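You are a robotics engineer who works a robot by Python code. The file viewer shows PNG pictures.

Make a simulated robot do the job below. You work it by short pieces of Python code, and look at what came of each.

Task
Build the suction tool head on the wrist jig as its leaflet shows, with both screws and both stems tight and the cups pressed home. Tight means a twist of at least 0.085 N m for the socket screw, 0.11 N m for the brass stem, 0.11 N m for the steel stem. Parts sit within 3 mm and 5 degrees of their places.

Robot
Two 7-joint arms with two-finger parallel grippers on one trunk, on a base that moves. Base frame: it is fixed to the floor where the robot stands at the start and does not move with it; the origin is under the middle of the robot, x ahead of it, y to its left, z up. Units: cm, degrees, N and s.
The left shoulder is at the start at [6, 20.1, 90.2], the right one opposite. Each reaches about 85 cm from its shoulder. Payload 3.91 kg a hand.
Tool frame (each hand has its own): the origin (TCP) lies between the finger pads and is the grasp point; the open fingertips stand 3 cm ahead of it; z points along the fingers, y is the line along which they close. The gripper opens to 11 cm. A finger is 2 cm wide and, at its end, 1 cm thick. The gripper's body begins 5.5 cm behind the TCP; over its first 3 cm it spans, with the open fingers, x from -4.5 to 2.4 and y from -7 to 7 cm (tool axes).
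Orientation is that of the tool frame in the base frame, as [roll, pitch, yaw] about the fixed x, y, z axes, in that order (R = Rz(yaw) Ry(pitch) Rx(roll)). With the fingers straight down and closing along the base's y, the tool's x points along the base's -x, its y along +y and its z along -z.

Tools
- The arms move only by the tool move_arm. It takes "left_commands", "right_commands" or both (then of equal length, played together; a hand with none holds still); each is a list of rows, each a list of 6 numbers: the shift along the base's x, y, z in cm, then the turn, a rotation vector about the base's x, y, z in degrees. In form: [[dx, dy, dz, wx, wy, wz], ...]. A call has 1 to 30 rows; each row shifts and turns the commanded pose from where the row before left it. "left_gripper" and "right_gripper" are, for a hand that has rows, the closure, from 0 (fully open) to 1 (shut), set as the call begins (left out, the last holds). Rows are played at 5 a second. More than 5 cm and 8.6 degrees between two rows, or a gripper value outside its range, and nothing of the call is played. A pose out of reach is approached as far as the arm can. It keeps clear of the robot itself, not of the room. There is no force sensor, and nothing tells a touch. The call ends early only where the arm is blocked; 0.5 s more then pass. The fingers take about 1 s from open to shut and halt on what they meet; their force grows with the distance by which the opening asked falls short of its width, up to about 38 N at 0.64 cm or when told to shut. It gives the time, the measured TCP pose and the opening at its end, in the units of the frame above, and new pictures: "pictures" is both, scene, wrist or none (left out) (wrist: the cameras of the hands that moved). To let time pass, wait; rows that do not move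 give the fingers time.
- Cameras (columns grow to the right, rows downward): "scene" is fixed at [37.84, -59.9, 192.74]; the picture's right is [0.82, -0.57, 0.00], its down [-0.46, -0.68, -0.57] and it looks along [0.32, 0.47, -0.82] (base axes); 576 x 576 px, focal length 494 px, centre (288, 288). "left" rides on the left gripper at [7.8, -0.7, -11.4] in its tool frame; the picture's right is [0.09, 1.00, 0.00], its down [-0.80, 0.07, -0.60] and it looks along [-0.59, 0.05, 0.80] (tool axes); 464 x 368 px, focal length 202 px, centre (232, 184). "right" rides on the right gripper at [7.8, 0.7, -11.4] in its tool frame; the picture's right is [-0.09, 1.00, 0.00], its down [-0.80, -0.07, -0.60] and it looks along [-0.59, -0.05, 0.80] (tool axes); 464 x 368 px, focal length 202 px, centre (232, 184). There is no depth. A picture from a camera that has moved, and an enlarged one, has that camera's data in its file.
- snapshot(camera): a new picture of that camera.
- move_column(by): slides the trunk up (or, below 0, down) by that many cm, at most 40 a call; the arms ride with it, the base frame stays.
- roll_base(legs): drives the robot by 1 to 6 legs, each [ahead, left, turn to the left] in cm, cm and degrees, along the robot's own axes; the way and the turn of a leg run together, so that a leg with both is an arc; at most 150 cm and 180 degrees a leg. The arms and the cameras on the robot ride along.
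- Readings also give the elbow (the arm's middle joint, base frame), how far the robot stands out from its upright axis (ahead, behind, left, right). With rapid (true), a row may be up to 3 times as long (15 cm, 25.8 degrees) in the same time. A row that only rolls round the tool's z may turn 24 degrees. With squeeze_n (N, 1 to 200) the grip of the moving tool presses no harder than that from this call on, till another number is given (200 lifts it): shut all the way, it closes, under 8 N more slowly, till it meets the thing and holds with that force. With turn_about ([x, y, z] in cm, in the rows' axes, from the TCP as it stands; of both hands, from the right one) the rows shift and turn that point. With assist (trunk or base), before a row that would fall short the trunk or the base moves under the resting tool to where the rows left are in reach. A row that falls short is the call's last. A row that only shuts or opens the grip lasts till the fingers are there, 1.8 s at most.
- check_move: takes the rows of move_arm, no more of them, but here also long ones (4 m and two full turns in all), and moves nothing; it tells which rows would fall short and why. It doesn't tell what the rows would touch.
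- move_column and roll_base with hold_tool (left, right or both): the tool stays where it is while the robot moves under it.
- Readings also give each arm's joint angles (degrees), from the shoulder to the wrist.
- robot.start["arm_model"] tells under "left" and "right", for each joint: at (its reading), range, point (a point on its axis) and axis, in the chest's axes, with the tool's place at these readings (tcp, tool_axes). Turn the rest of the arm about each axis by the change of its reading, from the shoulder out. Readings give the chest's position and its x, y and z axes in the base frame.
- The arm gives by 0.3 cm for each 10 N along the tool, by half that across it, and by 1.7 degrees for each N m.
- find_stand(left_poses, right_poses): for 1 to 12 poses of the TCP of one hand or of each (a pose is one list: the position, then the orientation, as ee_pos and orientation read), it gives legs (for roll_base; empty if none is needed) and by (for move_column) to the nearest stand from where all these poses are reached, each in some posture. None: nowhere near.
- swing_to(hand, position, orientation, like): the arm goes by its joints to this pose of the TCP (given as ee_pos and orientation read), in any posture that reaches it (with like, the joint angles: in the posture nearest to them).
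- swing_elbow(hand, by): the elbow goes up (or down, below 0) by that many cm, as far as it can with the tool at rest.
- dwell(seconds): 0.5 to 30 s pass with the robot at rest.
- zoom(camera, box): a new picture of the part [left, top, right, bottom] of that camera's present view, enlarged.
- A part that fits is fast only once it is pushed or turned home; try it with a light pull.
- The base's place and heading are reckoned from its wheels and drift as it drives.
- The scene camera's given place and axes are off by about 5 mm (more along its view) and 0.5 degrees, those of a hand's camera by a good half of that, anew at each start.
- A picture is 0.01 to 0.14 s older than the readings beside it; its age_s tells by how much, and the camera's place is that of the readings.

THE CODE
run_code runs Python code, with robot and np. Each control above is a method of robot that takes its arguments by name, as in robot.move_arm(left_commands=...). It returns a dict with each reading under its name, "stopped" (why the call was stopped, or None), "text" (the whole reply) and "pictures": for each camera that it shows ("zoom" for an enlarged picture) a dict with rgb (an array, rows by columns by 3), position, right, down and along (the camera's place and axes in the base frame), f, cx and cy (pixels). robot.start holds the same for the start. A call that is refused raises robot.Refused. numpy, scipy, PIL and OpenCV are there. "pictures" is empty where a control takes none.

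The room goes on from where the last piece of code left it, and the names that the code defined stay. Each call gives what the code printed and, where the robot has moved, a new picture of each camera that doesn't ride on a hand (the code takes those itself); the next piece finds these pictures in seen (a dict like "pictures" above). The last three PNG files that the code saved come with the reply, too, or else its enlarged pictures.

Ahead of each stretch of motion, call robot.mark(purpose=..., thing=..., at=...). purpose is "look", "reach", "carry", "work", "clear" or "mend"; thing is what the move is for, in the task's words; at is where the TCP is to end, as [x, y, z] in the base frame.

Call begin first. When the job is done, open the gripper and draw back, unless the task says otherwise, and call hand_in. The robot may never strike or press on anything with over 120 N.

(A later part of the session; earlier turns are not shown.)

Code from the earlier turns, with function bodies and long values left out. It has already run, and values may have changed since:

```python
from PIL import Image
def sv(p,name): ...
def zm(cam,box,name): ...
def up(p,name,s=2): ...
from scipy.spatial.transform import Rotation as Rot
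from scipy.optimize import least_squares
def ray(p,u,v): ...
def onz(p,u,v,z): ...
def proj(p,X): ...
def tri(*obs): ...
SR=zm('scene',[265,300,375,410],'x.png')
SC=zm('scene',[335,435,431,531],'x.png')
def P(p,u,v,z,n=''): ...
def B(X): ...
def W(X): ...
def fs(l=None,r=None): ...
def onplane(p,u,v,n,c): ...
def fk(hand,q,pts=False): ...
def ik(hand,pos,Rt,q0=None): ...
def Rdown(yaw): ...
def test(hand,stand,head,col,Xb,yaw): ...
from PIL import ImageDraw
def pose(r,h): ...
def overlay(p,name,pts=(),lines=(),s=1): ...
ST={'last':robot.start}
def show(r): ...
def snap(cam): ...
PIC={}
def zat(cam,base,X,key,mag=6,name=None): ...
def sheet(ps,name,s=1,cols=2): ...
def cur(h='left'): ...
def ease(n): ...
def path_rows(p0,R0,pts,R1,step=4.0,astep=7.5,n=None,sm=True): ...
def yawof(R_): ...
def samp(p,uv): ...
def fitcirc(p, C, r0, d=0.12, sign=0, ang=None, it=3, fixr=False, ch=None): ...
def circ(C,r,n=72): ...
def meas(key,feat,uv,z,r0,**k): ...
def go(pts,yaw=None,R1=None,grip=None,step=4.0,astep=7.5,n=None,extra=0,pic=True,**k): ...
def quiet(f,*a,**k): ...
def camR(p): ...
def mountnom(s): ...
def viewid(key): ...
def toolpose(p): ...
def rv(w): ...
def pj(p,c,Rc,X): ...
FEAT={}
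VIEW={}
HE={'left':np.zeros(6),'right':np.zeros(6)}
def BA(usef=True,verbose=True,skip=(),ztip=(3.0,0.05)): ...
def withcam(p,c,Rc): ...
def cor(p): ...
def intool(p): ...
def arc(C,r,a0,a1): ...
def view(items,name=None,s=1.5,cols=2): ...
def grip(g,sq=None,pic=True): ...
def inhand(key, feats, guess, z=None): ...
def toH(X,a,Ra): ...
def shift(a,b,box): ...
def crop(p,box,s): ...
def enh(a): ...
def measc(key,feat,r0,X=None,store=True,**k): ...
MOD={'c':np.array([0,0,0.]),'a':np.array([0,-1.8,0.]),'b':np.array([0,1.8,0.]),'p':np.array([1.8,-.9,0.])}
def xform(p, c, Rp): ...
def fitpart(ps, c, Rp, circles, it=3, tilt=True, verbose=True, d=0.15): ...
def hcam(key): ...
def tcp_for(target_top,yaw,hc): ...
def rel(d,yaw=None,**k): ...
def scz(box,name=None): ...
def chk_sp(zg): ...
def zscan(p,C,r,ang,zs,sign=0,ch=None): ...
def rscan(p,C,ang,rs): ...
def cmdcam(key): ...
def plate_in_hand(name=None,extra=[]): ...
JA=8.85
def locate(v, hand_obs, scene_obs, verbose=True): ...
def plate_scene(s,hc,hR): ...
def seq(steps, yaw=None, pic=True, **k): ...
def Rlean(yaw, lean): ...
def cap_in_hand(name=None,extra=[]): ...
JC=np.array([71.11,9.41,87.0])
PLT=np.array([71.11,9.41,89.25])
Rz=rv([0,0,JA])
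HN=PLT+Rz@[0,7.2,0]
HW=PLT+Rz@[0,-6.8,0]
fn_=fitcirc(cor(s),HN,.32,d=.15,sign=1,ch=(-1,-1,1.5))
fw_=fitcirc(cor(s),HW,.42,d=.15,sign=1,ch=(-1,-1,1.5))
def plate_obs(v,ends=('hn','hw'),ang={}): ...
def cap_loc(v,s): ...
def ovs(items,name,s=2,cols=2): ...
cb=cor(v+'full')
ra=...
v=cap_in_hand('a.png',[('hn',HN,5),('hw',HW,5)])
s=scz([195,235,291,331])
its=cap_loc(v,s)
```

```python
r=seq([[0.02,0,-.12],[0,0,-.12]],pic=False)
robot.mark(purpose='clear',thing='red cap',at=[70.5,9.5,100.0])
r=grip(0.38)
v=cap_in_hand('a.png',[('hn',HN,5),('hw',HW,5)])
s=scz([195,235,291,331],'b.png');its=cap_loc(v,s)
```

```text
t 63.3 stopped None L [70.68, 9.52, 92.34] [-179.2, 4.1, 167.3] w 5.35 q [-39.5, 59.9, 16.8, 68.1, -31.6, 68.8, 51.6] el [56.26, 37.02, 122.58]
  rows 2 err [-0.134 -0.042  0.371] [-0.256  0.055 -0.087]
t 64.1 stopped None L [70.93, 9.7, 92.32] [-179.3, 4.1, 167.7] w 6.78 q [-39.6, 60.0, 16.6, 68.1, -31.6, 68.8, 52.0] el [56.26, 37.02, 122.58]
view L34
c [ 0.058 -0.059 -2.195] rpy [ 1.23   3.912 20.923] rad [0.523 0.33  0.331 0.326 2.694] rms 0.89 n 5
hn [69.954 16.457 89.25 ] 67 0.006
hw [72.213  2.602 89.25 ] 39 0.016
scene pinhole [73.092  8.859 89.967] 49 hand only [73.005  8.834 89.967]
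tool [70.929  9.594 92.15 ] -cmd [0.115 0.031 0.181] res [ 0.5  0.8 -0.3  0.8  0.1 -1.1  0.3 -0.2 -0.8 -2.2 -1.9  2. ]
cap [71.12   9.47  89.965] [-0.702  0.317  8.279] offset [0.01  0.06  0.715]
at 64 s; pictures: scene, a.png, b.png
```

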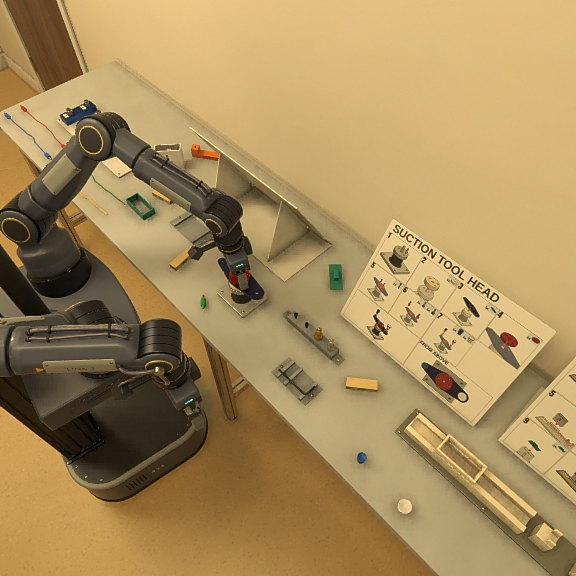

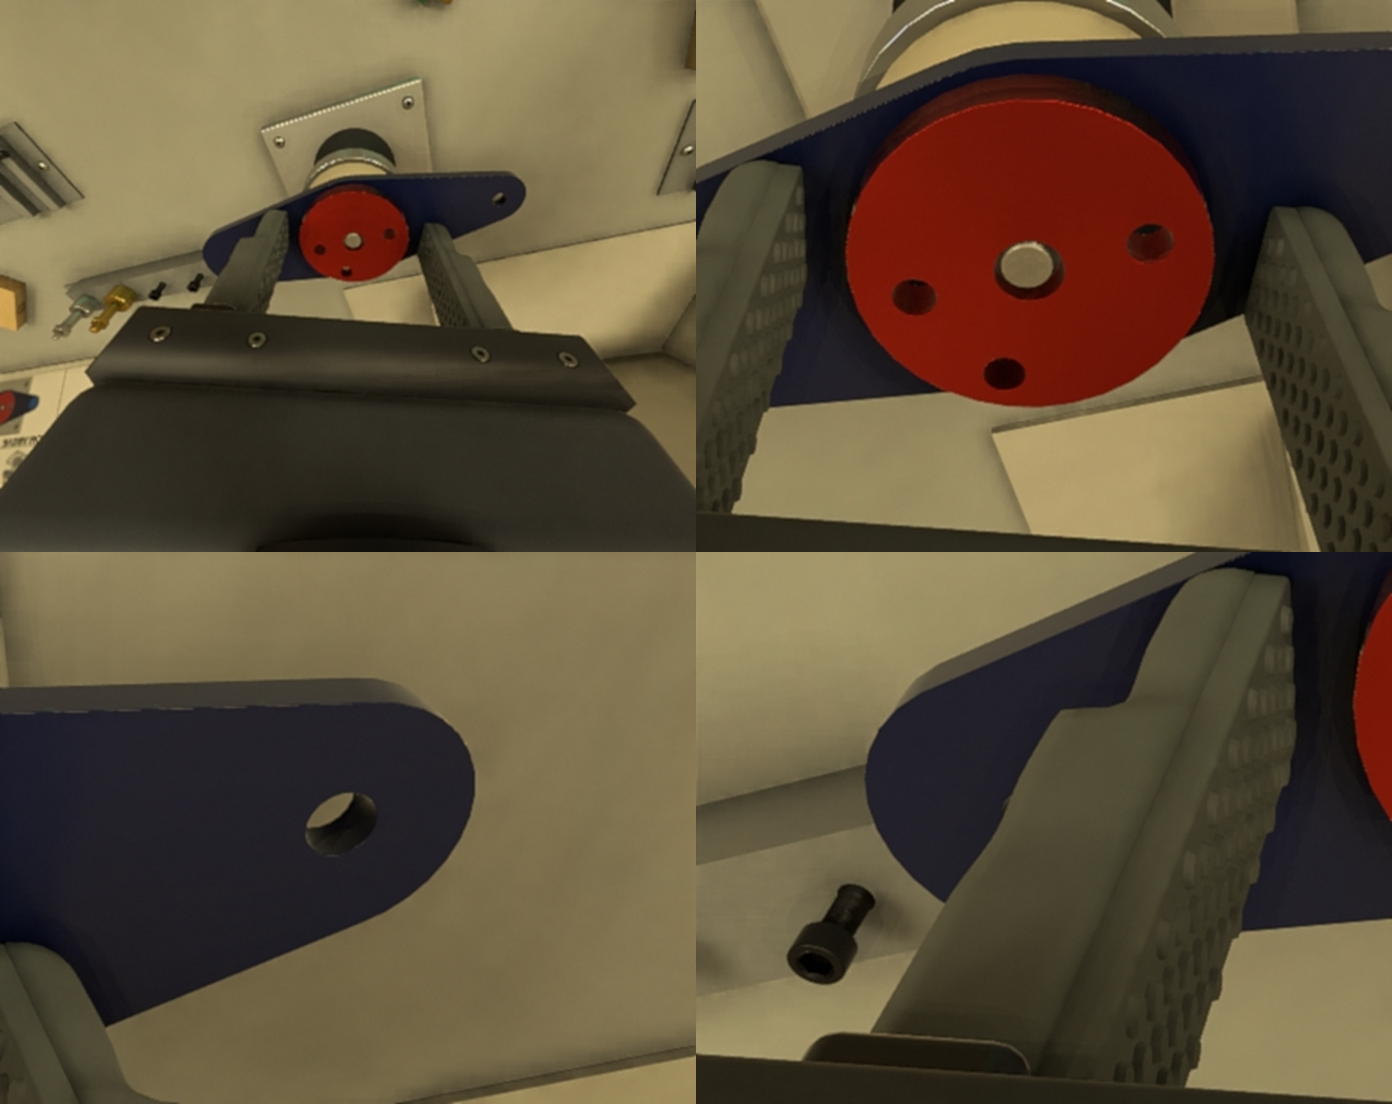

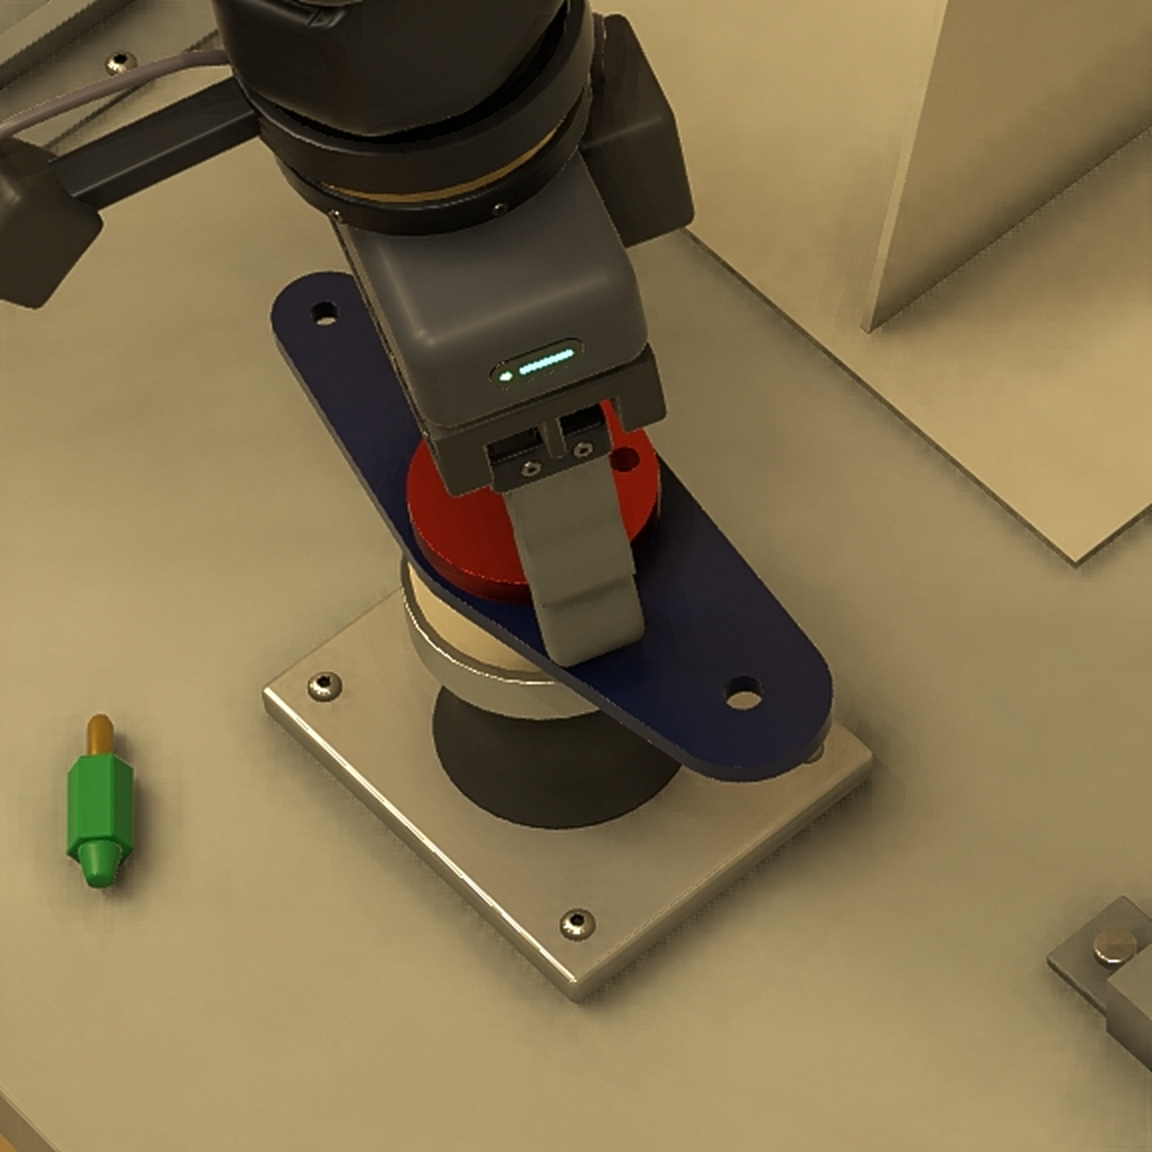

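```python
def setview(v,a,Ra):
    t,Rm=HE['mount'];VIEW[v]=(a+Ra@t,Ra@Rm,a,Ra)
ho,_=quiet(plate_obs,'L31',ang={'hw':np.arange(130,370,4)})
ho+=[('L31base',565/1.5,(743-552)/1.5,FEAT['j_s1']),('L31base',142/1.5,(877-552)/1.5,FEAT['j_s3'])]
a,Ra=locate('L31',ho,[]);setview('L31',a,Ra)
SR['key']='SR';SR2=PIC[scz([275,295,371,391],'a.png')]
RK={}
for n,o1,o2,o3 in[('s1',('L31scr',464,269),(161,74),None),('s2',('L31scr',242,320),(218,125),(1104-696,277)),('brass',('L31stems',1049-696,346),(284,150),(936-696,353)),('steel',('L31stems',824-696,394),(350,208),(808-696,385)),
   ('s1b',('L31scr',506,199),(161,91),(1243-696,223)),('s2b',('L31scr',293,250),(218,141),(1123-696,252))]:
    ob=[(cor(o1[0]),o1[1]/1.5,o1[2]/1.5),(cor(SR),*o2)]+([(cor('R1rack'),o3[0]/1.5,o3[1]/1.5)] if o3 else [])
    X,e=tri(*ob);RK[n]=X;print(n,X,np.round(e,2))
SC['key']='SC'
print(onz(cor(SC),161,131,83),onz(cor(SC),420,427,82.5))
def test2(stand,X,yaw,q0=None):
    ch=np.array([stand[0],stand[1],100.15]);q,e=ik('left',np.array(X)-ch,Rdown(yaw),q0);return np.round(q),round(e,2),np.round(fk('left',q,True)[2][3]+ch)
for st in[(30,-36),(30,-30)]:
    for X,y in[((71,9.4,94),30),((70,16.5,100),30),((78.7,-5.6,87),99),((81,-18,86),99),((70,-43.5,84),0),((71,-56.5,84),-20),((71,-56.5,95),-20)]:print(st,X,y,*test2(st,X,y))
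```

```text
tool [70.731  9.346 93.937] -cmd [-0.014 -0.117  0.408] res [ 0.7 -1.1  1.4 -0.1  0.1 -0.4  0.2  0.5 -0.3  0.  -0.2 -0.3 -0.  -0. ]
s1 [78.468 -5.407 84.031] [0.01 0.01]
s2 [79.069 -9.355 84.03 ] [0.02 0.02 0.01]
brass [ 79.698 -13.552  86.878] [0.02 0.03 0.02]
steel [ 80.37  -17.756  86.87 ] [0.04 0.01 0.03]
s1b [78.481 -5.4   82.358] [0.01 0.02 0.03]
s2b [79.107 -9.346 82.36 ] [0.03 0.04 0.04]
[ 69.55  -42.897  83.   ] [ 70.594 -55.696  82.5  ]
(30, -36) (71, 9.4, 94) 30 [ 16.  18. -16.  91. -14.  62.   5.] 0.0 [ 46.  -2. 129.]
(30, -36) (70, 16.5, 100) 30 [ 22.  18. -17.  76. -11.  74.  -6.] 0.0 [ 46.  -1. 129.]
(30, -36) (78.7, -5.6, 87) 99 [-12.  36. -31.  93.  -3.  50.  88.] 0.0 [ 55. -10. 127.]
(30, -36) (81, -18, 86) 99 [-26.  44. -31.  91.   2.  50. 100.] 0.0 [ 57. -17. 126.]
(30, -36) (70, -43.5, 84) 0 [-40.  52.  -1.  95. -20.  48.  54.] 0.0 [ 56. -25. 125.]
(30, -36) (71, -56.5, 84) -20 [-45.  68.   6.  68. -21.  61.  41.] 0.0 [ 58. -33. 120.]
(30, -36) (71, -56.5, 95) -20 [-47.  60.   8.  62. -19.  76.  40.] 0.0 [ 56. -30. 123.]
(30, -30) (71, 9.4, 94) 30 [  8.  16. -15.  98. -17.  60.  15.] 0.0 [ 45.   2. 130.]
(30, -30) (70, 16.5, 100) 30 [ 13.  14. -18.  86. -14.  71.   3.] 0.0 [ 44.   3. 130.]
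(30, -30) (78.7, -5.6, 87) 99 [-20.  38. -32.  96.  -1.  49.  94.] 0.0 [ 55.  -7. 128.]
(30, -30) (81, -18, 86) 99 [-33.  48. -31.  89.   4.  51. 107.] 0.0 [ 57. -15. 126.]
(30, -30) (70, -43.5, 84) 0 [-44.  59.  -0.  85. -18.  52.  57.] 0.0 [ 57. -23. 124.]
(30, -30) (71, -56.5, 84) -20 [-50.  77.   6.  52. -20.  69.  42.] 0.0 [ 57. -31. 116.]
(30, -30) (71, -56.5, 95) -20 [-52.  71.   7.  44. -18.  83.  40.] 0.0 [ 56. -30. 119.]
at 64 s; pictures: a.png
```

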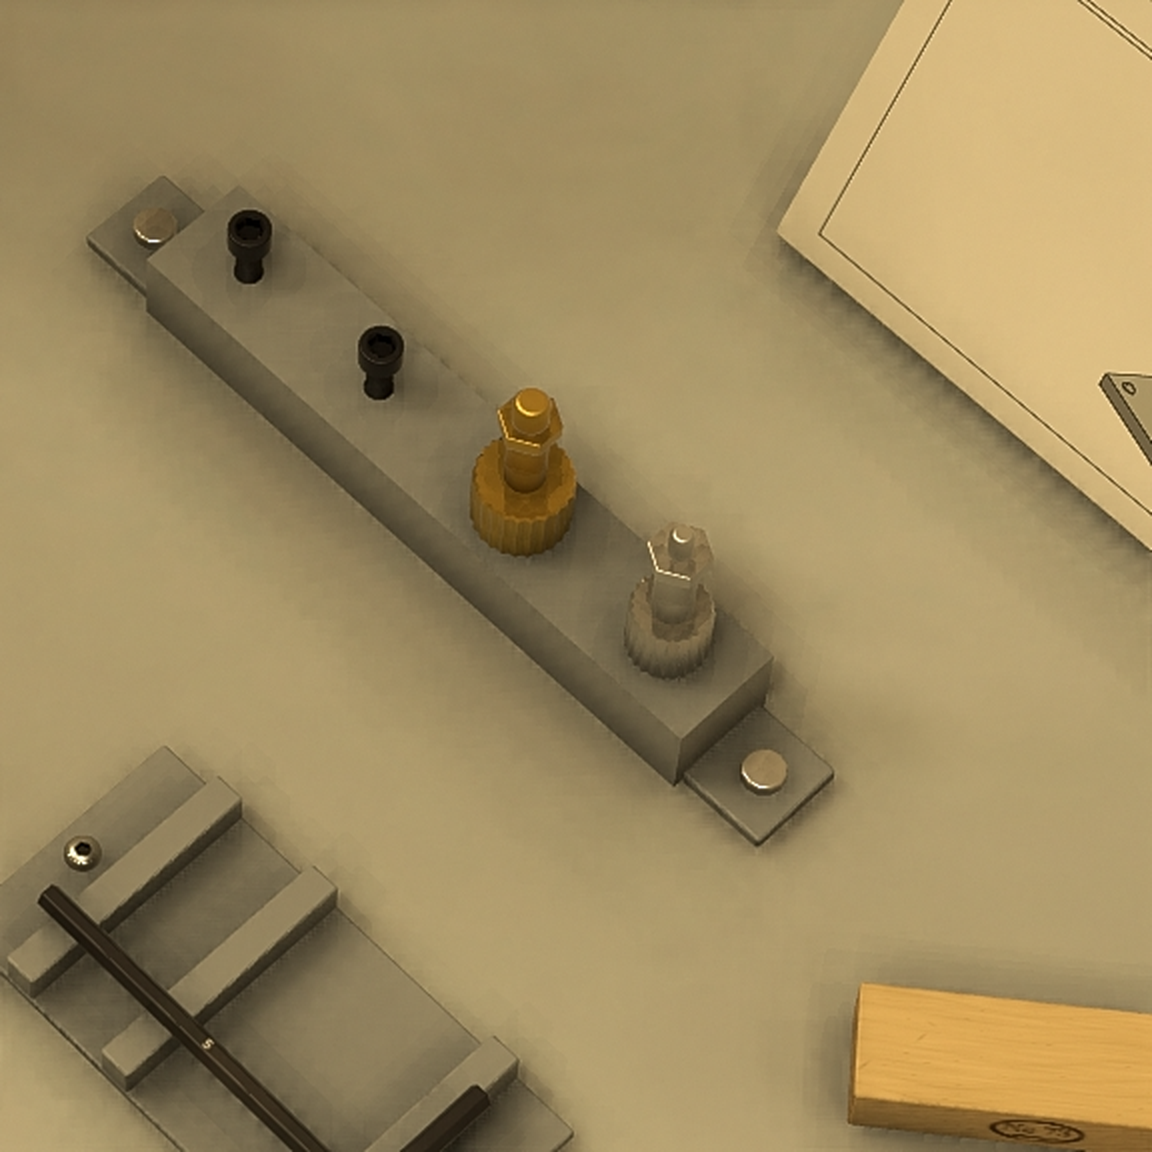

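```python
p0=ST['cmd'][0]
r=go([p0+[-.2,0,3.5],[71,7.5,99]],yaw=15,step=3,pic=False)
robot.mark(purpose='reach',thing='socket screw',at=[78.5,-5.4,86.45])
r=robot.roll_base(legs=[[2.2,-60.5,0]],hold_tool='left');show(r);print(r['text'])
```

```text
t 65.7 stopped None L [71.0, 7.6, 99.05] [179.9, 0.2, -164.7] w 6.82 q [-45.5, 61.8, 12.5, 51.2, -23.2, 84.8, 73.6] el [54.21, 33.99, 122.53]
  rows 6 err [0.   0.1  0.05] [ 0.149 -0.167  0.3  ]
t 78.7 stopped None L [71.0, 6.03, 99.09] [-180.0, 0.2, -164.2] w 6.82 q [13.5, 11.4, -5.9, 93.7, -19.0, 69.0, 1.7] el [42.65, -1.3, 130.51]
t: 78.7
left_ee_pos: [71.0, 6.03, 99.09]
left_orientation: [-180.0, 0.2, -164.2]
left_width: 6.82
left_joint angles: [13.5, 11.4, -5.9, 93.7, -19.0, 69.0, 1.7]
left_elbow: [42.65, -1.3, 130.51]
right_ee_pos: [46.45, -79.38, 101.94]
right_orientation: [-180.0, -0.2, -179.0]
right_width: 10.99
right_joint angles: [-1.4, -32.2, -34.8, 115.4, -35.3, 82.1, -28.8]
right_elbow: [19.04, -64.92, 126.55]
trunk travel left (down, up): [-44.5, 14.5]
robot x, y, heading: [30.37, -34.26, 1.0]
stands out: [45.8, 28.7, 45.7, 52.2]
chest position: [30.77, -34.4, 100.2]
chest axes: [[0.9999, 0.0167, -0.0006], [-0.0167, 0.9999, -0.0001], [0.0006, 0.0001, 1.0]]
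at 79 s; pictures: scene
```

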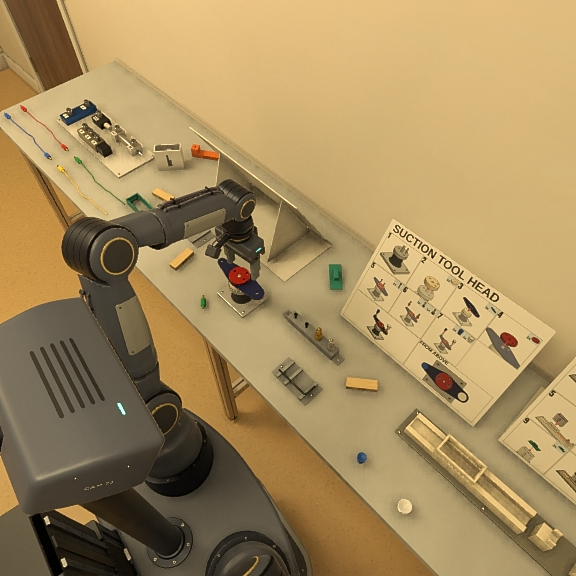

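```python
ST['cmd']=cur();ST['pic']=snap('left')
sh=np.array([0,-1.0,0])
v=view([('base',np.array([68,9,81.2])+sh,3.5),('cap',PLT+[0,0,.8]+sh,4),('hn',HN+sh,6),('hw',HW+sh,6),('scr',RK['s1']+[0,-2,0]+sh,6),('stems',RK['brass']+[0,-2,-2]+sh,5)],'a.png',s=1,cols=3)
s=scz([195,235,291,331],'b.png')
```

```text
view L35
at 79 s; pictures: a.png, b.png
```

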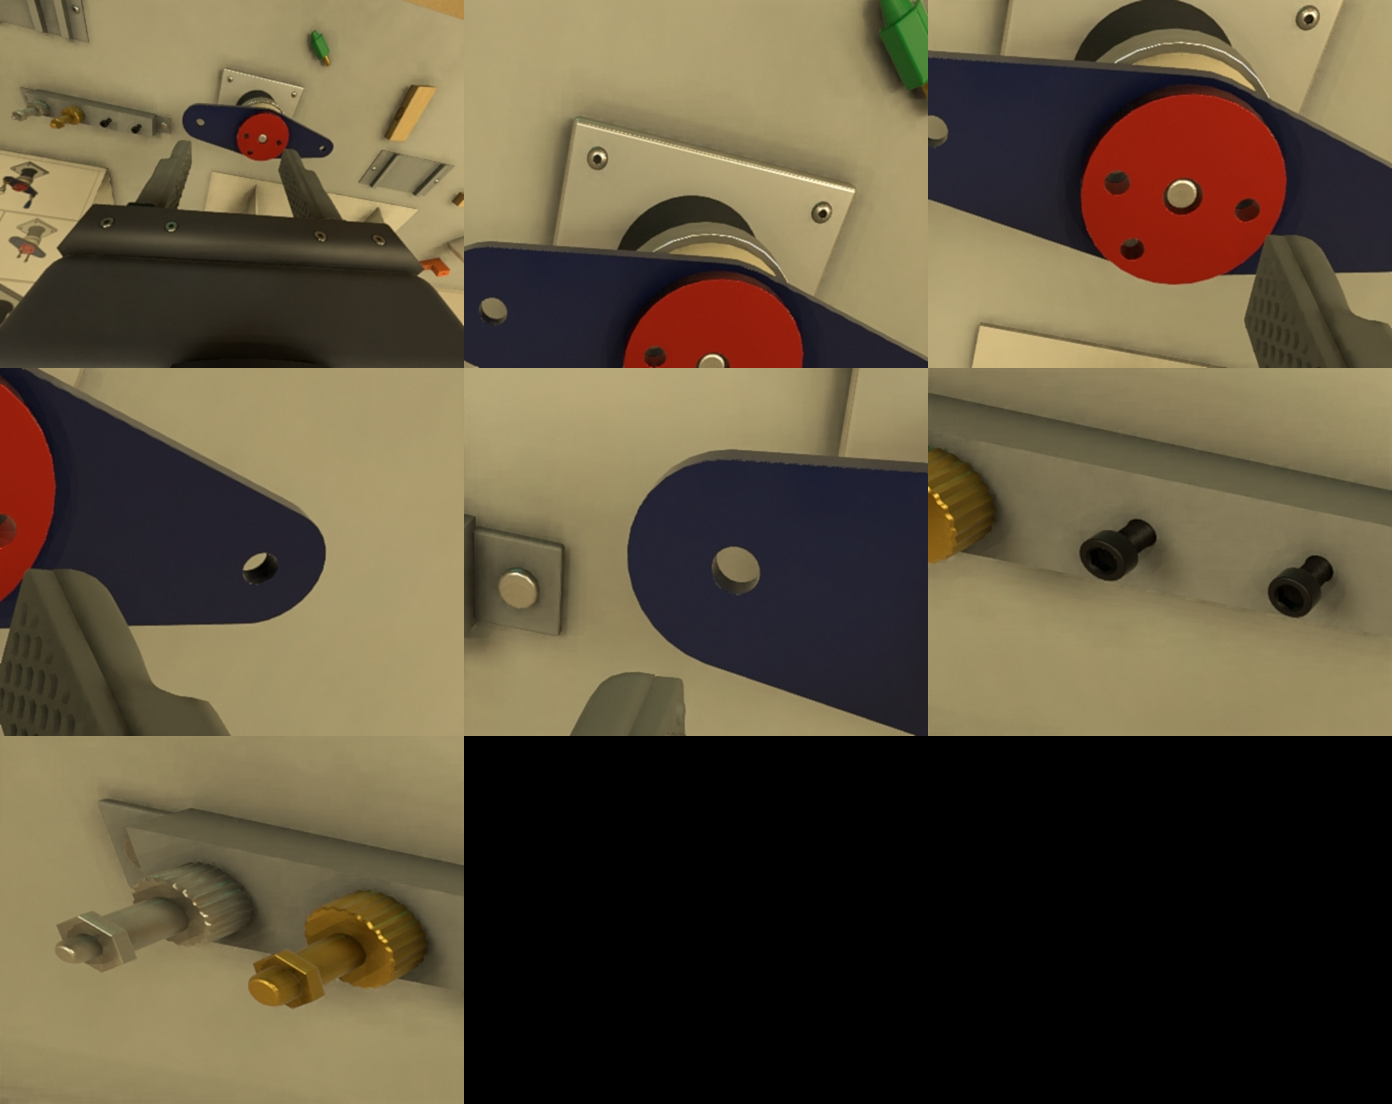

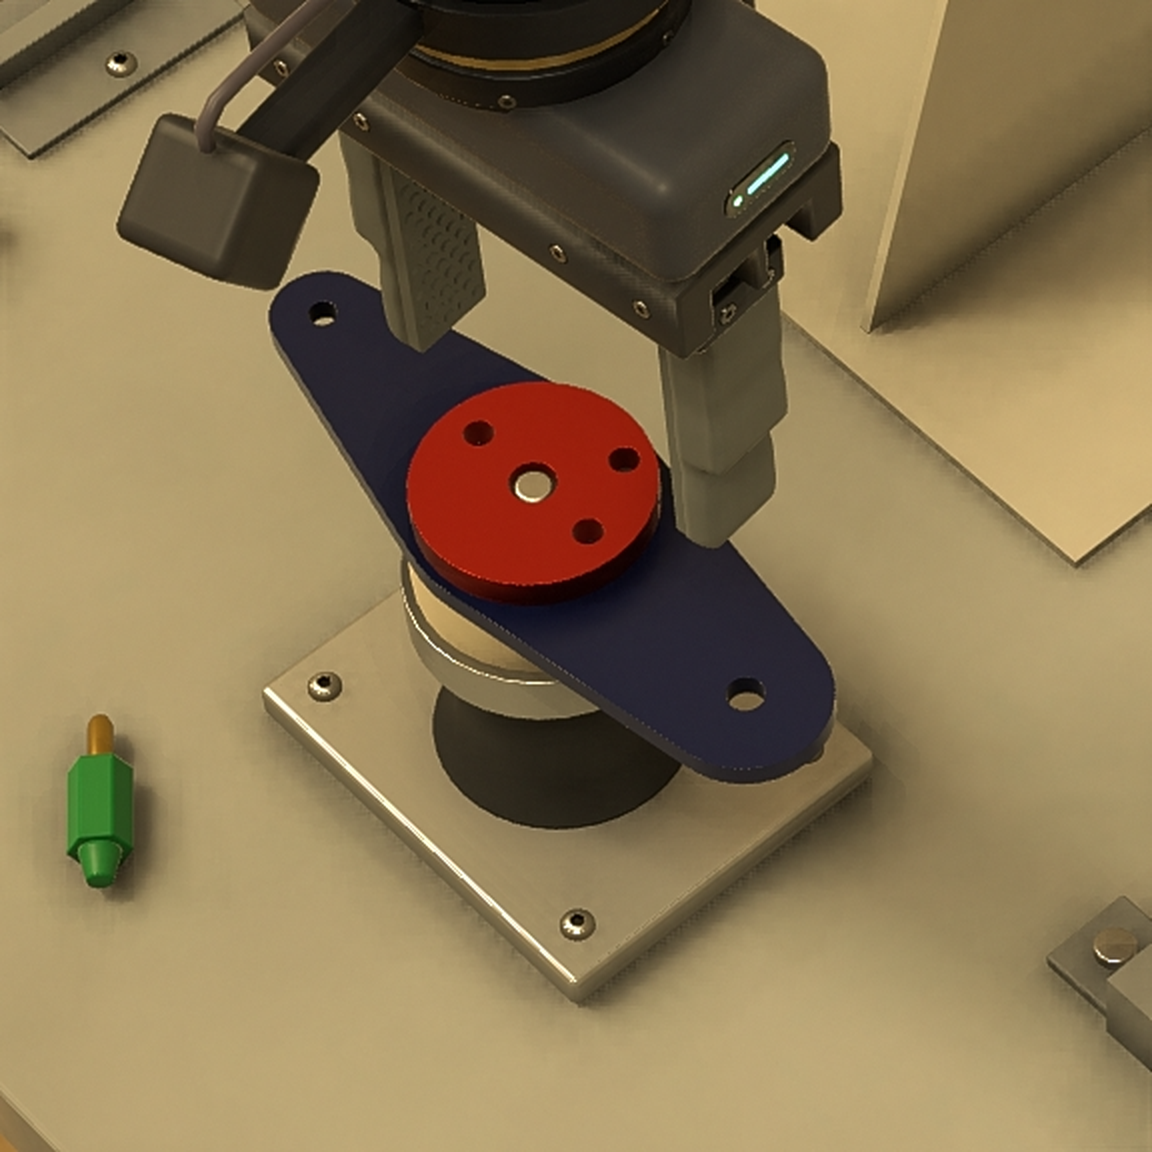

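```python
CAPT=PLT+[0,0,.8];HA=CAPT+Rz@MOD['a'];HB=CAPT+Rz@MOD['b'];HP=CAPT+Rz@MOD['p']
for n,X,r0 in(('c',CAPT,.52),('a',HA,.33),('b',HB,.33),('p',HP,.33)):
    f=fitcirc(cor(s),X,r0,d=.1,sign=1,ch=(1,-1,0));print('scene',n,f['C'],X,round(f['r'],3))
ho=[(v+'base',133.5,159,FEAT['j_s3']),(v+'base',358,212,FEAT['j_s1']),(v+'scr',363,227,RK['s1']),(v+'scr',174,189,RK['s2']),(v+'stems',264,254,RK['brass']),(v+'stems',66,215,RK['steel'])]
for n,uv,X,r0,kw in[('hn',(260,200),HN,.321,dict(sign=1,ch=(-1,-1,1.5))),('hw',(272,202),HW,.42,dict(sign=1,ch=(-1,-1,1.5))),('cap',(188,183),HA,.33,dict(sign=1,ch=(1,-1,0))),('cap',(319,209),HB,.33,dict(sign=1,ch=(1,-1,0))),('cap',(203,248),HP,.33,dict(sign=1,ch=(1,-1,0)))]:
    p=cor(v+n);f=fitcirc(p,onz(p,*uv,X[2]),r0,d=.1,**kw);ho.append((v+n,*f['uv'],X));print(n,f['C'],round(f['r'],3),f['n'])
a0,Ra0=toolpose(PIC[v+'full']);t,Rm=HE['mount']
def f(x):
    a=a0+x[:3];Ra=rv(x[3:])@Ra0;res=list(x/[3,3,.1,.12,.12,2])
    for k,u,w,X in ho:res+=list((pj(PIC[k],a+Ra@t,Ra@Rm,X)-(u,w))/(2.5 if k[3:] in('scr','stems') else 1.0))
    return np.array(res)
s_=least_squares(f,np.zeros(6));print(s_.x,np.round(s_.fun,1))
a1=a0+s_.x[:3];Ra1=rv(s_.x[3:])@Ra0
R21=rv([0,0,-s_.x[5]]);t21=a0-R21@a1;t21[2]=0;print(R21,t21)
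```

```text
scene c [71.12   9.411 90.05 ] [71.11  9.41 90.05] 0.514
scene a [71.401  7.638 90.05 ] [71.387  7.631 90.05 ] 0.325
scene b [70.85  11.189 90.05 ] [70.833 11.189 90.05 ] 0.322
scene p [73.042  8.808 90.05 ] [73.027  8.798 90.05 ] 0.322
hn [70.103 16.234 89.25 ] 0.33 57
hw [72.23   2.426 89.25 ] 0.423 70
cap [71.483  7.355 90.05 ] 0.329 72
cap [70.937 10.908 90.05 ] 0.328 72
cap [73.118  8.513 90.05 ] 0.323 72
[-0.098  0.295  0.054 -0.007 -0.105  0.082] [-0.   0.1  0.5 -0.1 -0.9  0.  -0.4 -0.3  0.7  1.6 -0.8  0.6 -0.2  0.6  0.2 -0.2 -0.1  0.3 -0.1  0.1 -0.1 -0.2  0.2 -0.4  0.2 -0.4  0.2 -0.3]
[[ 1.     0.001  0.   ]
 [-0.001  1.    -0.   ]
 [-0.     0.     1.   ]] [ 0.089 -0.194  0.   ]
at 79 s; pictures: none, as the robot has not moved
```

```python
T=lambda X:R21@np.asarray(X,float)+t21
for k in FEAT:FEAT[k]=T(FEAT[k])
for k in RK:RK[k]=T(RK[k])
for k,(c_,Rc_,a_,Ra_) in list(VIEW.items()):VIEW[k]=(T(c_),R21@Rc_,None if a_ is None else T(a_),None if Ra_ is None else R21@Ra_)
JC,PLT,HN,HW,CAPT,HA,HB,HP=[T(X) for X in(JC,PLT,HN,HW,CAPT,HA,HB,HP)];JA-=0.08
for X in(HA,HB,HP,CAPT):X+=[0.013,0.004,0]
setview(v,T(a1),R21@Ra1)
print(HA,HB,RK)
S1=RK['s1']
r=go([[76,-2.5,97],[S1[0],S1[1],92.5],[S1[0],S1[1],89.6]],yaw=99,grip=0.8,step=3)
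v=view([('scr',S1,6),('s2',RK['s2'],6),('stems',RK['brass']+[0,0,-2],4)],'a.png')
s=scz([260,280,356,376],'b.png')
```

```text
[71.499  7.339 90.05 ] [70.951 10.897 90.05 ] {'s1': array([78.549, -5.713, 84.031]), 's2': array([79.144, -9.662, 84.03 ]), 'brass': array([ 79.767, -13.86 ,  86.878]), 'steel': array([ 80.433, -18.065,  86.87 ]), 's1b': array([78.562, -5.706, 82.358]), 's2b': array([79.182, -9.653, 82.36 ])}
t 81.9 stopped None L [78.6, -5.72, 89.54] [179.6, -0.1, -81.0] w 2.31 q [-6.0, 30.4, -15.5, 94.1, -14.8, 55.0, 99.1] el [52.82, -5.66, 128.43]
  rows 14 err [ 0.051 -0.007 -0.06 ] [-0.161  0.379 -0.   ]
view L36
at 82 s; pictures: scene, a.png, b.png
```

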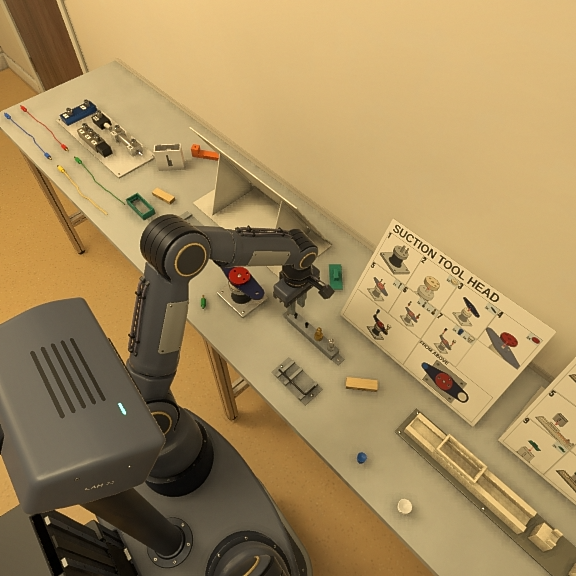

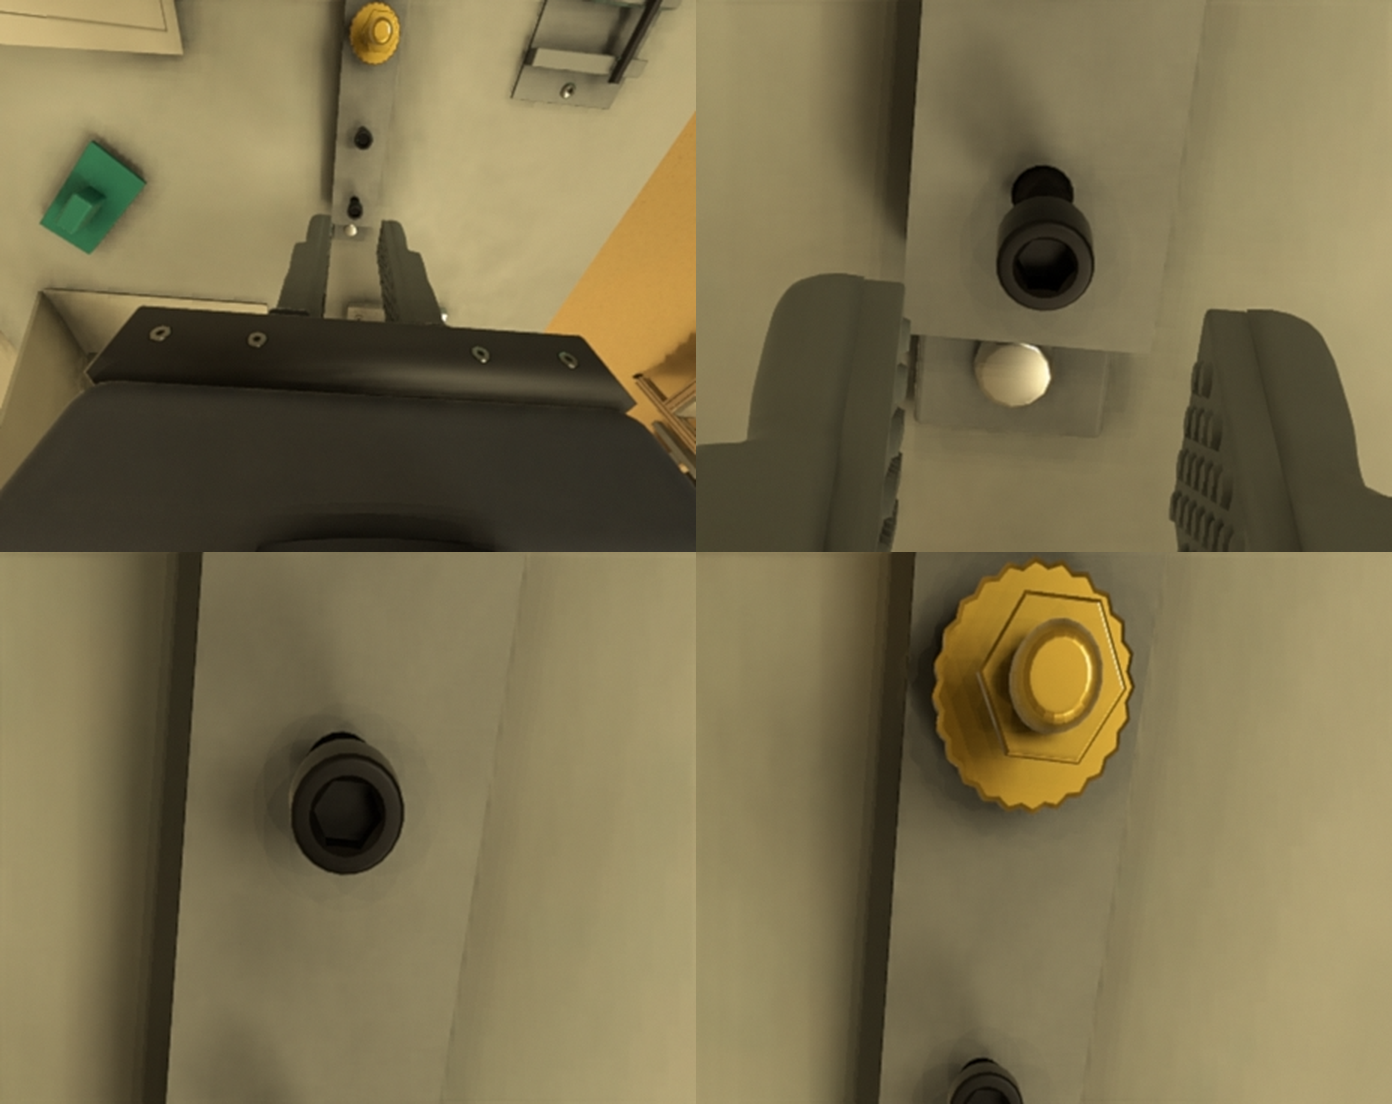

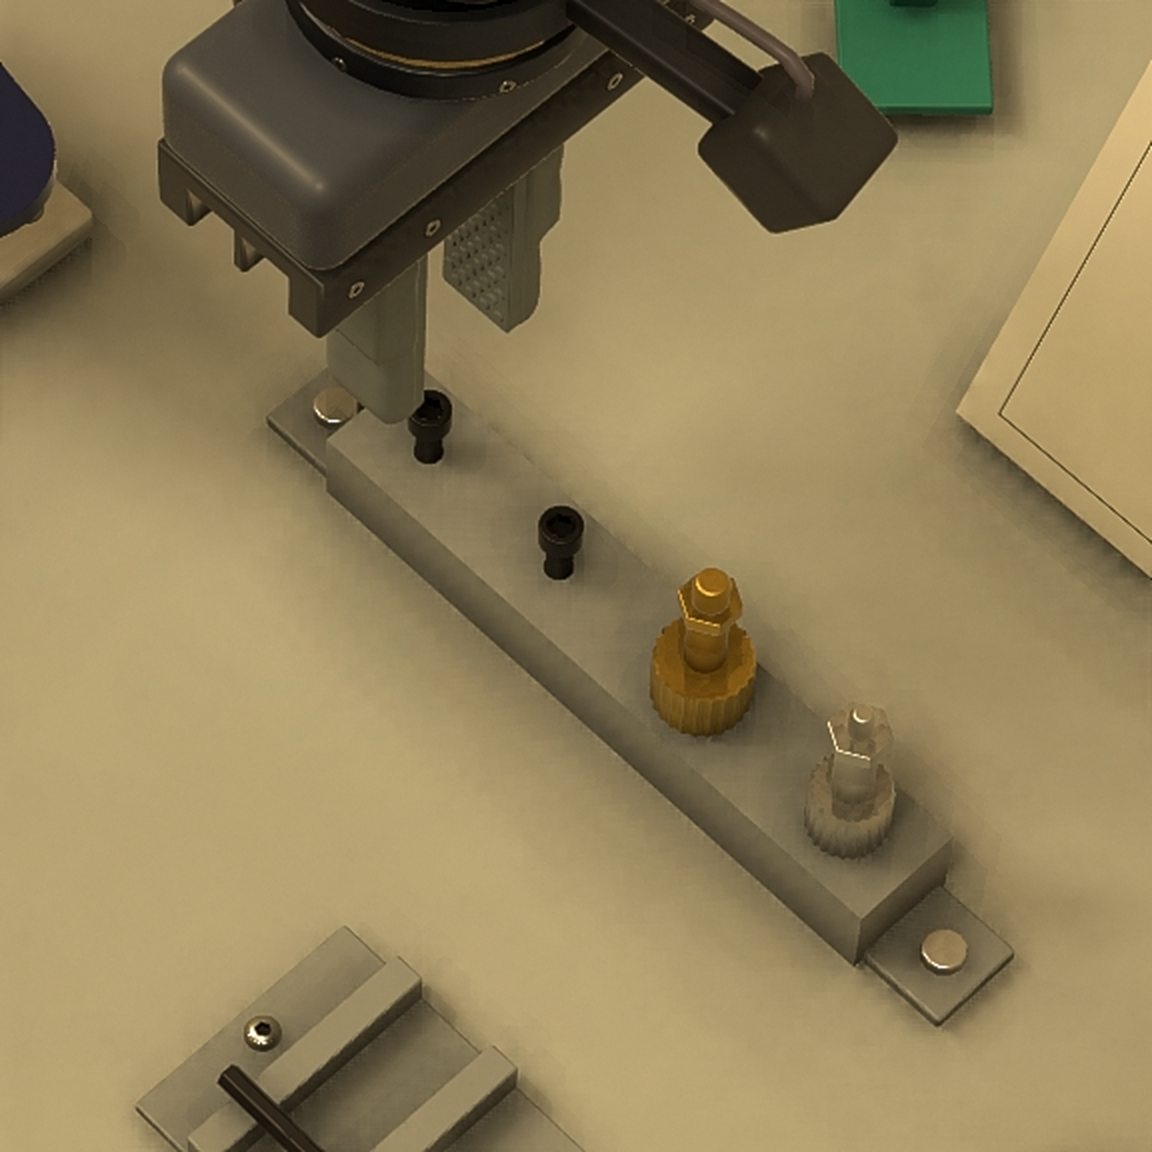

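```python
ho=[(v+'scr',(1045.5-696)/1.5,266/1.5,RK['s1']),(v+'s2',347.5/1.5,(814-552)/1.5,RK['s2']),(v+'stems',(1060-696)/1.5,(673-552)/1.5,RK['brass'])]
a,Ra=locate(v,ho,[]);print('screw in hand frame',toH(RK['s1'],a,Ra),Rot.from_matrix(Ra@ST['cmd'][1].T).as_rotvec(degrees=True))
p=cor(v+'scr');f=fitcirc(p,onz(p,233,177,84.0),.5,d=.08,sign=1,ang=np.arange(0,200,4));print(f['C'],f['r'],f['sd'])
```

```text
tool [78.585 -5.672 89.53 ] -cmd [ 0.036  0.041 -0.07 ] res [-0.4  1.4 -0.2  0.1 -0.2 -0.7 -0.7 -0.1  0.1 -0.   0.6  0.4]
screw in hand frame [-0.03   0.025 -5.498] [-0.081  0.165 -0.074]
[78.558 -5.807 84.   ] 0.48290794267620746 0.00373915129282844
at 82 s; pictures: none, as the robot has not moved
```

```python
r=rel([-.02,-.035,-3.17],step=1.4)
v=view([('scr',S1,6)]);pa=PIC[v+'scr']
r=grip(1.0,12)
v=view([('scr',S1,6)]);pb=PIC[v+'scr']
robot.mark(purpose='carry',thing='socket screw',at=[float(HB[0]),float(HB[1]),93.4])
r=rel([0,0,3.6],step=1.2)
v=view([('scr',cur()[0]-[0,0,4],6)]);pc=PIC[v+'scr']
s=scz([260,280,356,376],'b.png')
sheet([pa,pb,pc],'a.png',1.5)
```

```text
t 84.5 stopped None L [78.55, -5.74, 86.29] [-180.0, -0.3, -80.9] w 2.64 q [-4.7, 33.5, -15.8, 95.9, -14.5, 49.5, 99.1] el [54.95, -5.51, 127.11]
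  rows 4 err [ 0.021  0.008 -0.14 ] [-0.296 -0.047  0.1  ]
view L37
t 85.9 stopped None L [78.57, -5.76, 86.31] [179.9, -0.2, -80.9] w 0.97 q [-4.8, 33.6, -15.8, 95.7, -14.5, 49.8, 99.1] el [54.95, -5.51, 127.11]
view L38
t 87.4 stopped None L [78.48, -5.97, 90.1] [179.9, -0.3, -80.9] w 0.97 q [-6.8, 29.7, -15.9, 94.4, -14.5, 55.3, 99.3] el [52.63, -5.51, 128.4]
  rows 5 err [-0.049 -0.222  0.07 ] [-0.312  0.052  0.1  ]
view L39
at 87 s; pictures: scene, b.png, a.png
```

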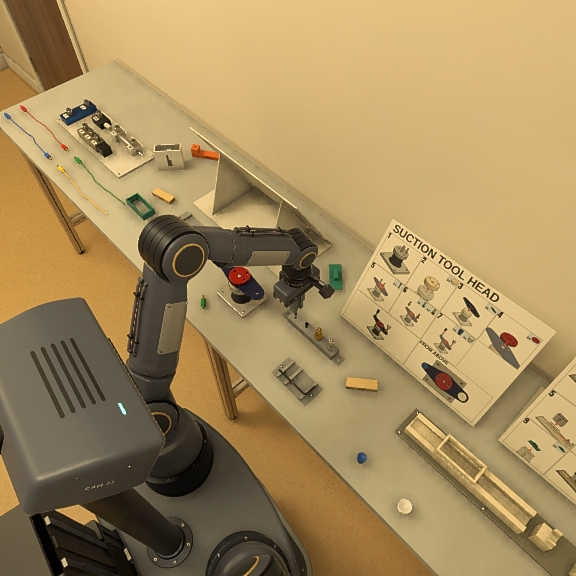

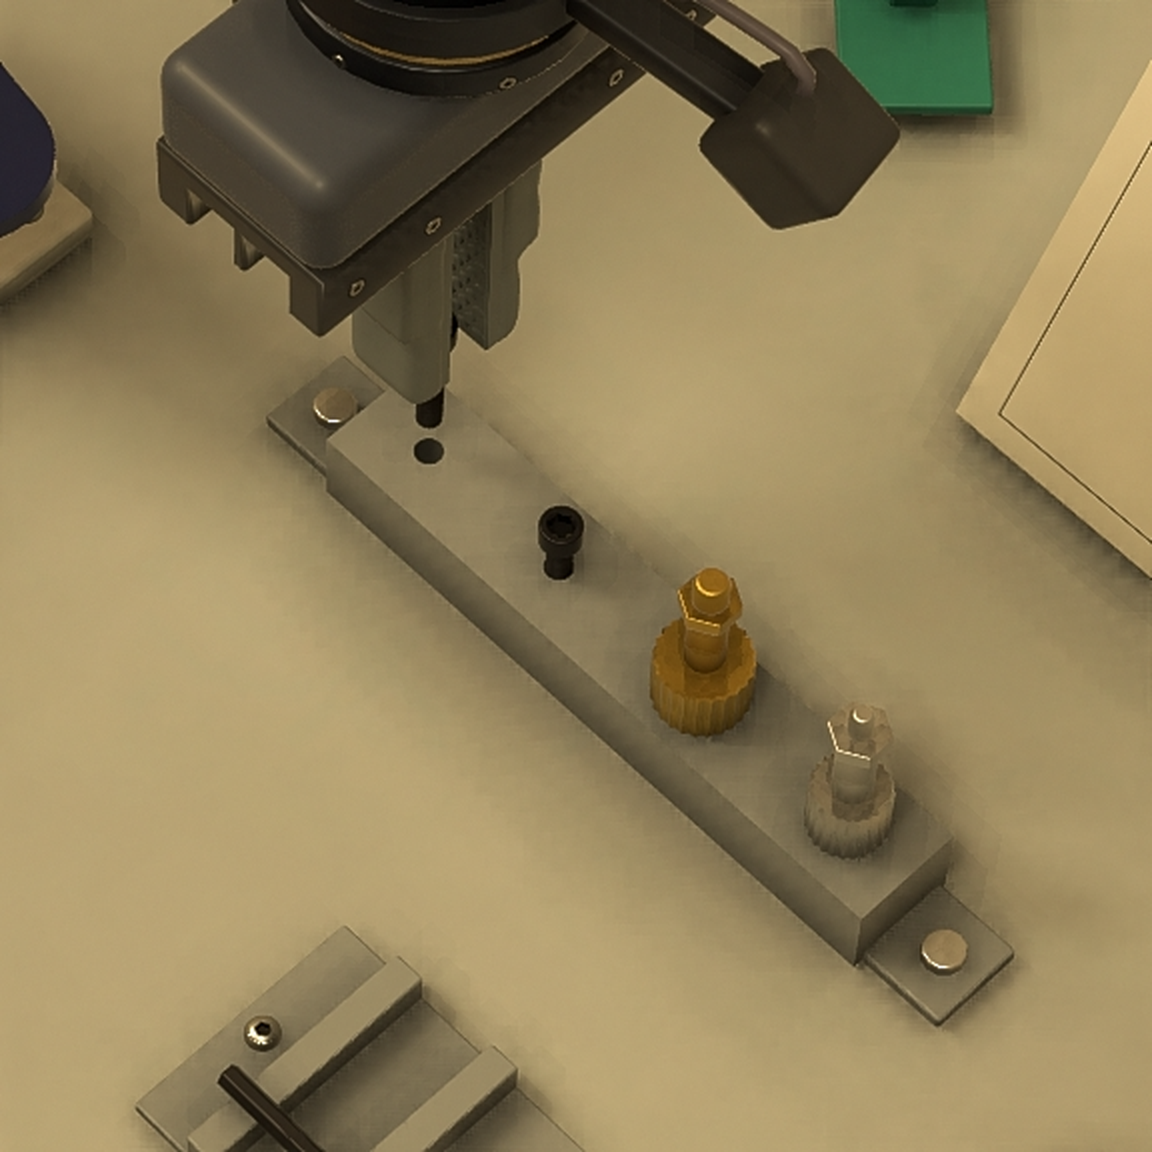

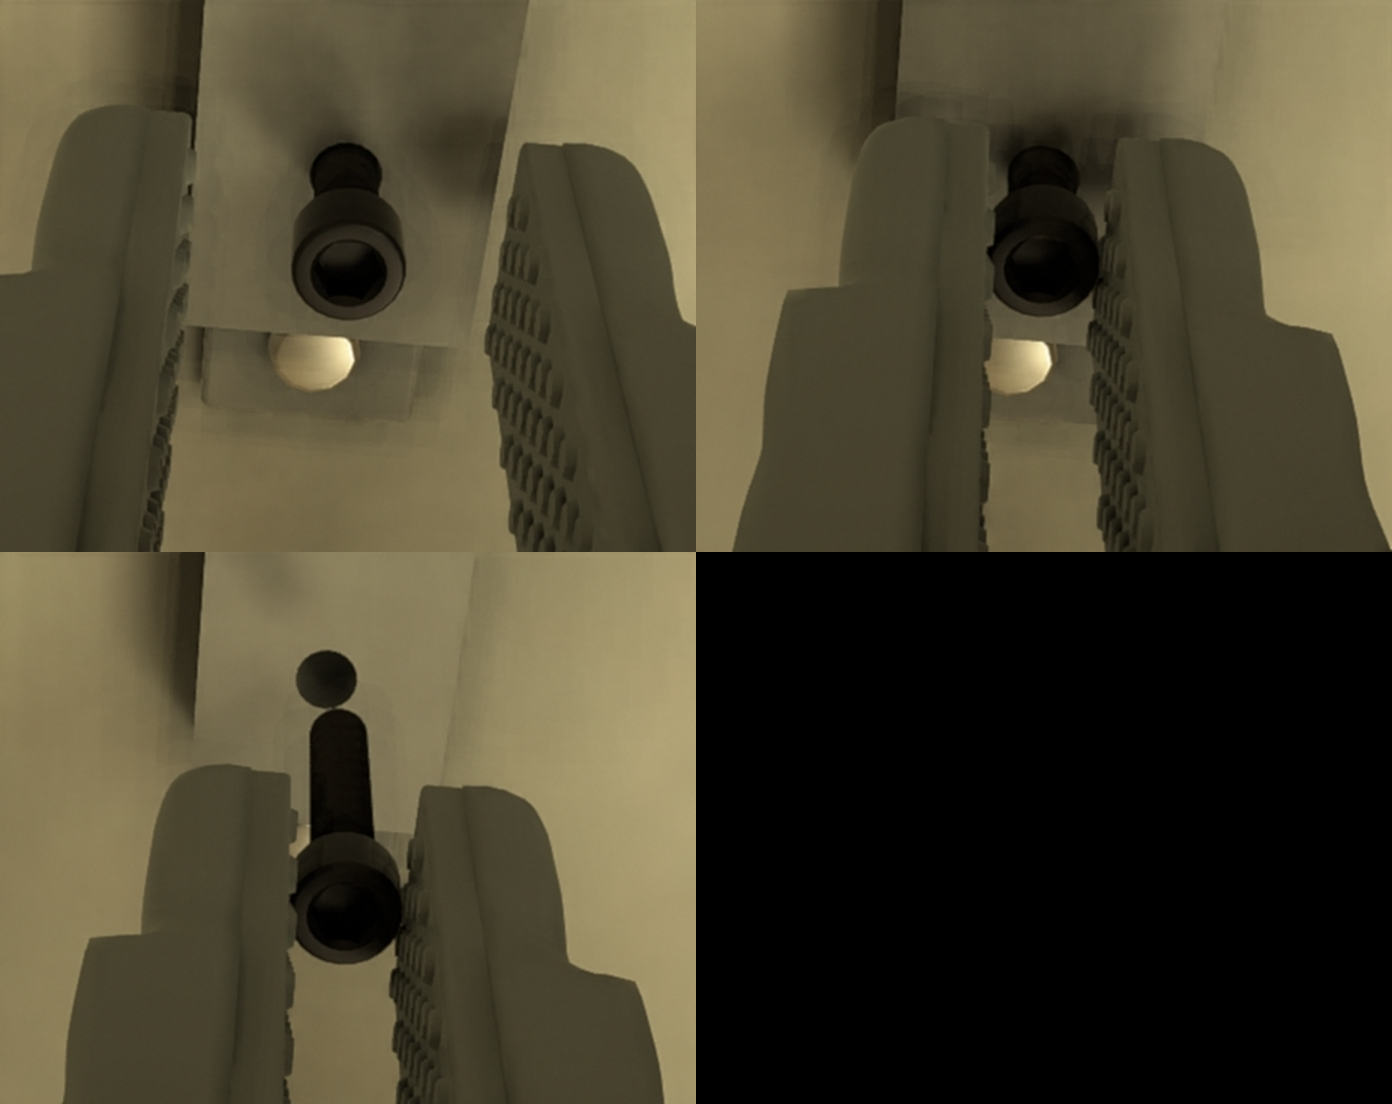

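```python
cb=cor(v+'full');zat('left',cb,RK['s2'],v+'s2',6);zat('left',cb,RK['brass']+[0,0,-2],v+'stems',4)
def azi(p,X): d=np.array(p['position'])-X;return np.degrees(np.arctan2(d[1],d[0]))
def tipfit(p,X,r=.285,d=.15,span=80,**k):
    a0=azi(p,X);k.setdefault('sign',1);f=fitcirc(p,X,r,d=d,ang=a0+np.arange(-span,span+1,4),fixr=True,**k);return f
def headfit(p,X,r=.485,d=.1):
    a0=azi(p,X)+180;return fitcirc(p,X,r,d=d,sign=1,ang=a0+np.arange(-60,61,3),fixr=True)
f=fitcirc(cor(v+'scr'),onz(cor(v+'scr'),326/1.5,(679-552)/1.5,82.36),.34,d=.08,sign=1);print('rack hole',f['C'],f['r'],RK['s1b'])
g=fitcirc(cor(s),RK['s1b'],.34,d=.08,sign=1);print('scene',g['C'],g['r'])
h2=headfit(cor(v+'s2'),RK['s2']-[0,0,.04],d=.2);h2s=headfit(cor(s),RK['s2']-[0,0,.04]);print(h2['C'],h2s['C'])
a,Ra=locate(v,[(v+'scr',*f['uv'],g['C']),(v+'s2',*h2['uv'],h2s['C'])],[]);setview(v,a,Ra)
t1=tipfit(cor(v+'scr'),onz(cor(v+'scr'),338.5/1.5,(737-552)/1.5,83.7));t2=tipfit(cor(s),onz(cor(s),429.5/2,416.5/2,83.7))
X,e=tri((PIC[v+'scr'] and cor(v+'scr'),*t1['uv']),(cor(s),*t2['uv']));print('tip',X,e,'in hand',toH(X,a,Ra))
q=hcam(v+'scr')
for z in(-2.2,-2.3,-2.4):print(z,headfit(q,onz(q,347/1.5,(914-552)/1.5,z))['C'])
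for k in('L37scr','L38scr'):print(k,headfit(hcam(k),onz(hcam(k),232,180,-2.3))['C'])
ovs([(cor(v+'scr'),list(t1['E']),[circ(t1['C'],.285)]),(cor(s),list(t2['E']),[circ(t2['C'],.285)])],'a.png')
```

```text
rack hole [78.616 -5.795 82.36 ] 0.3276786722560923 [78.562 -5.706 82.358]
scene [78.54  -5.755 82.358] 0.32285731601685114
[79.205 -9.703 83.99 ] [79.181 -9.655 83.99 ]
tool [78.484 -5.917 90.014] -cmd [-0.045 -0.169 -0.016] res [-0.5  0.5  0.1  0.   0.3  0.6  1.5  0.1 -1.1  0. ]
tip [78.473 -5.822 83.906] [0.00750034509183214, 0.007500345091843817] in hand [ 0.112 -0.015 -6.107]
-2.2 [-0.075 -0.017 -2.2  ]
-2.3 [-0.013 -0.01  -2.3  ]
-2.4 [ 0.047 -0.003 -2.4  ]
L37scr [ 0.055  0.029 -2.3  ]
L38scr [-0.015 -0.009 -2.3  ]
at 87 s; pictures: none, as the robot has not moved
```

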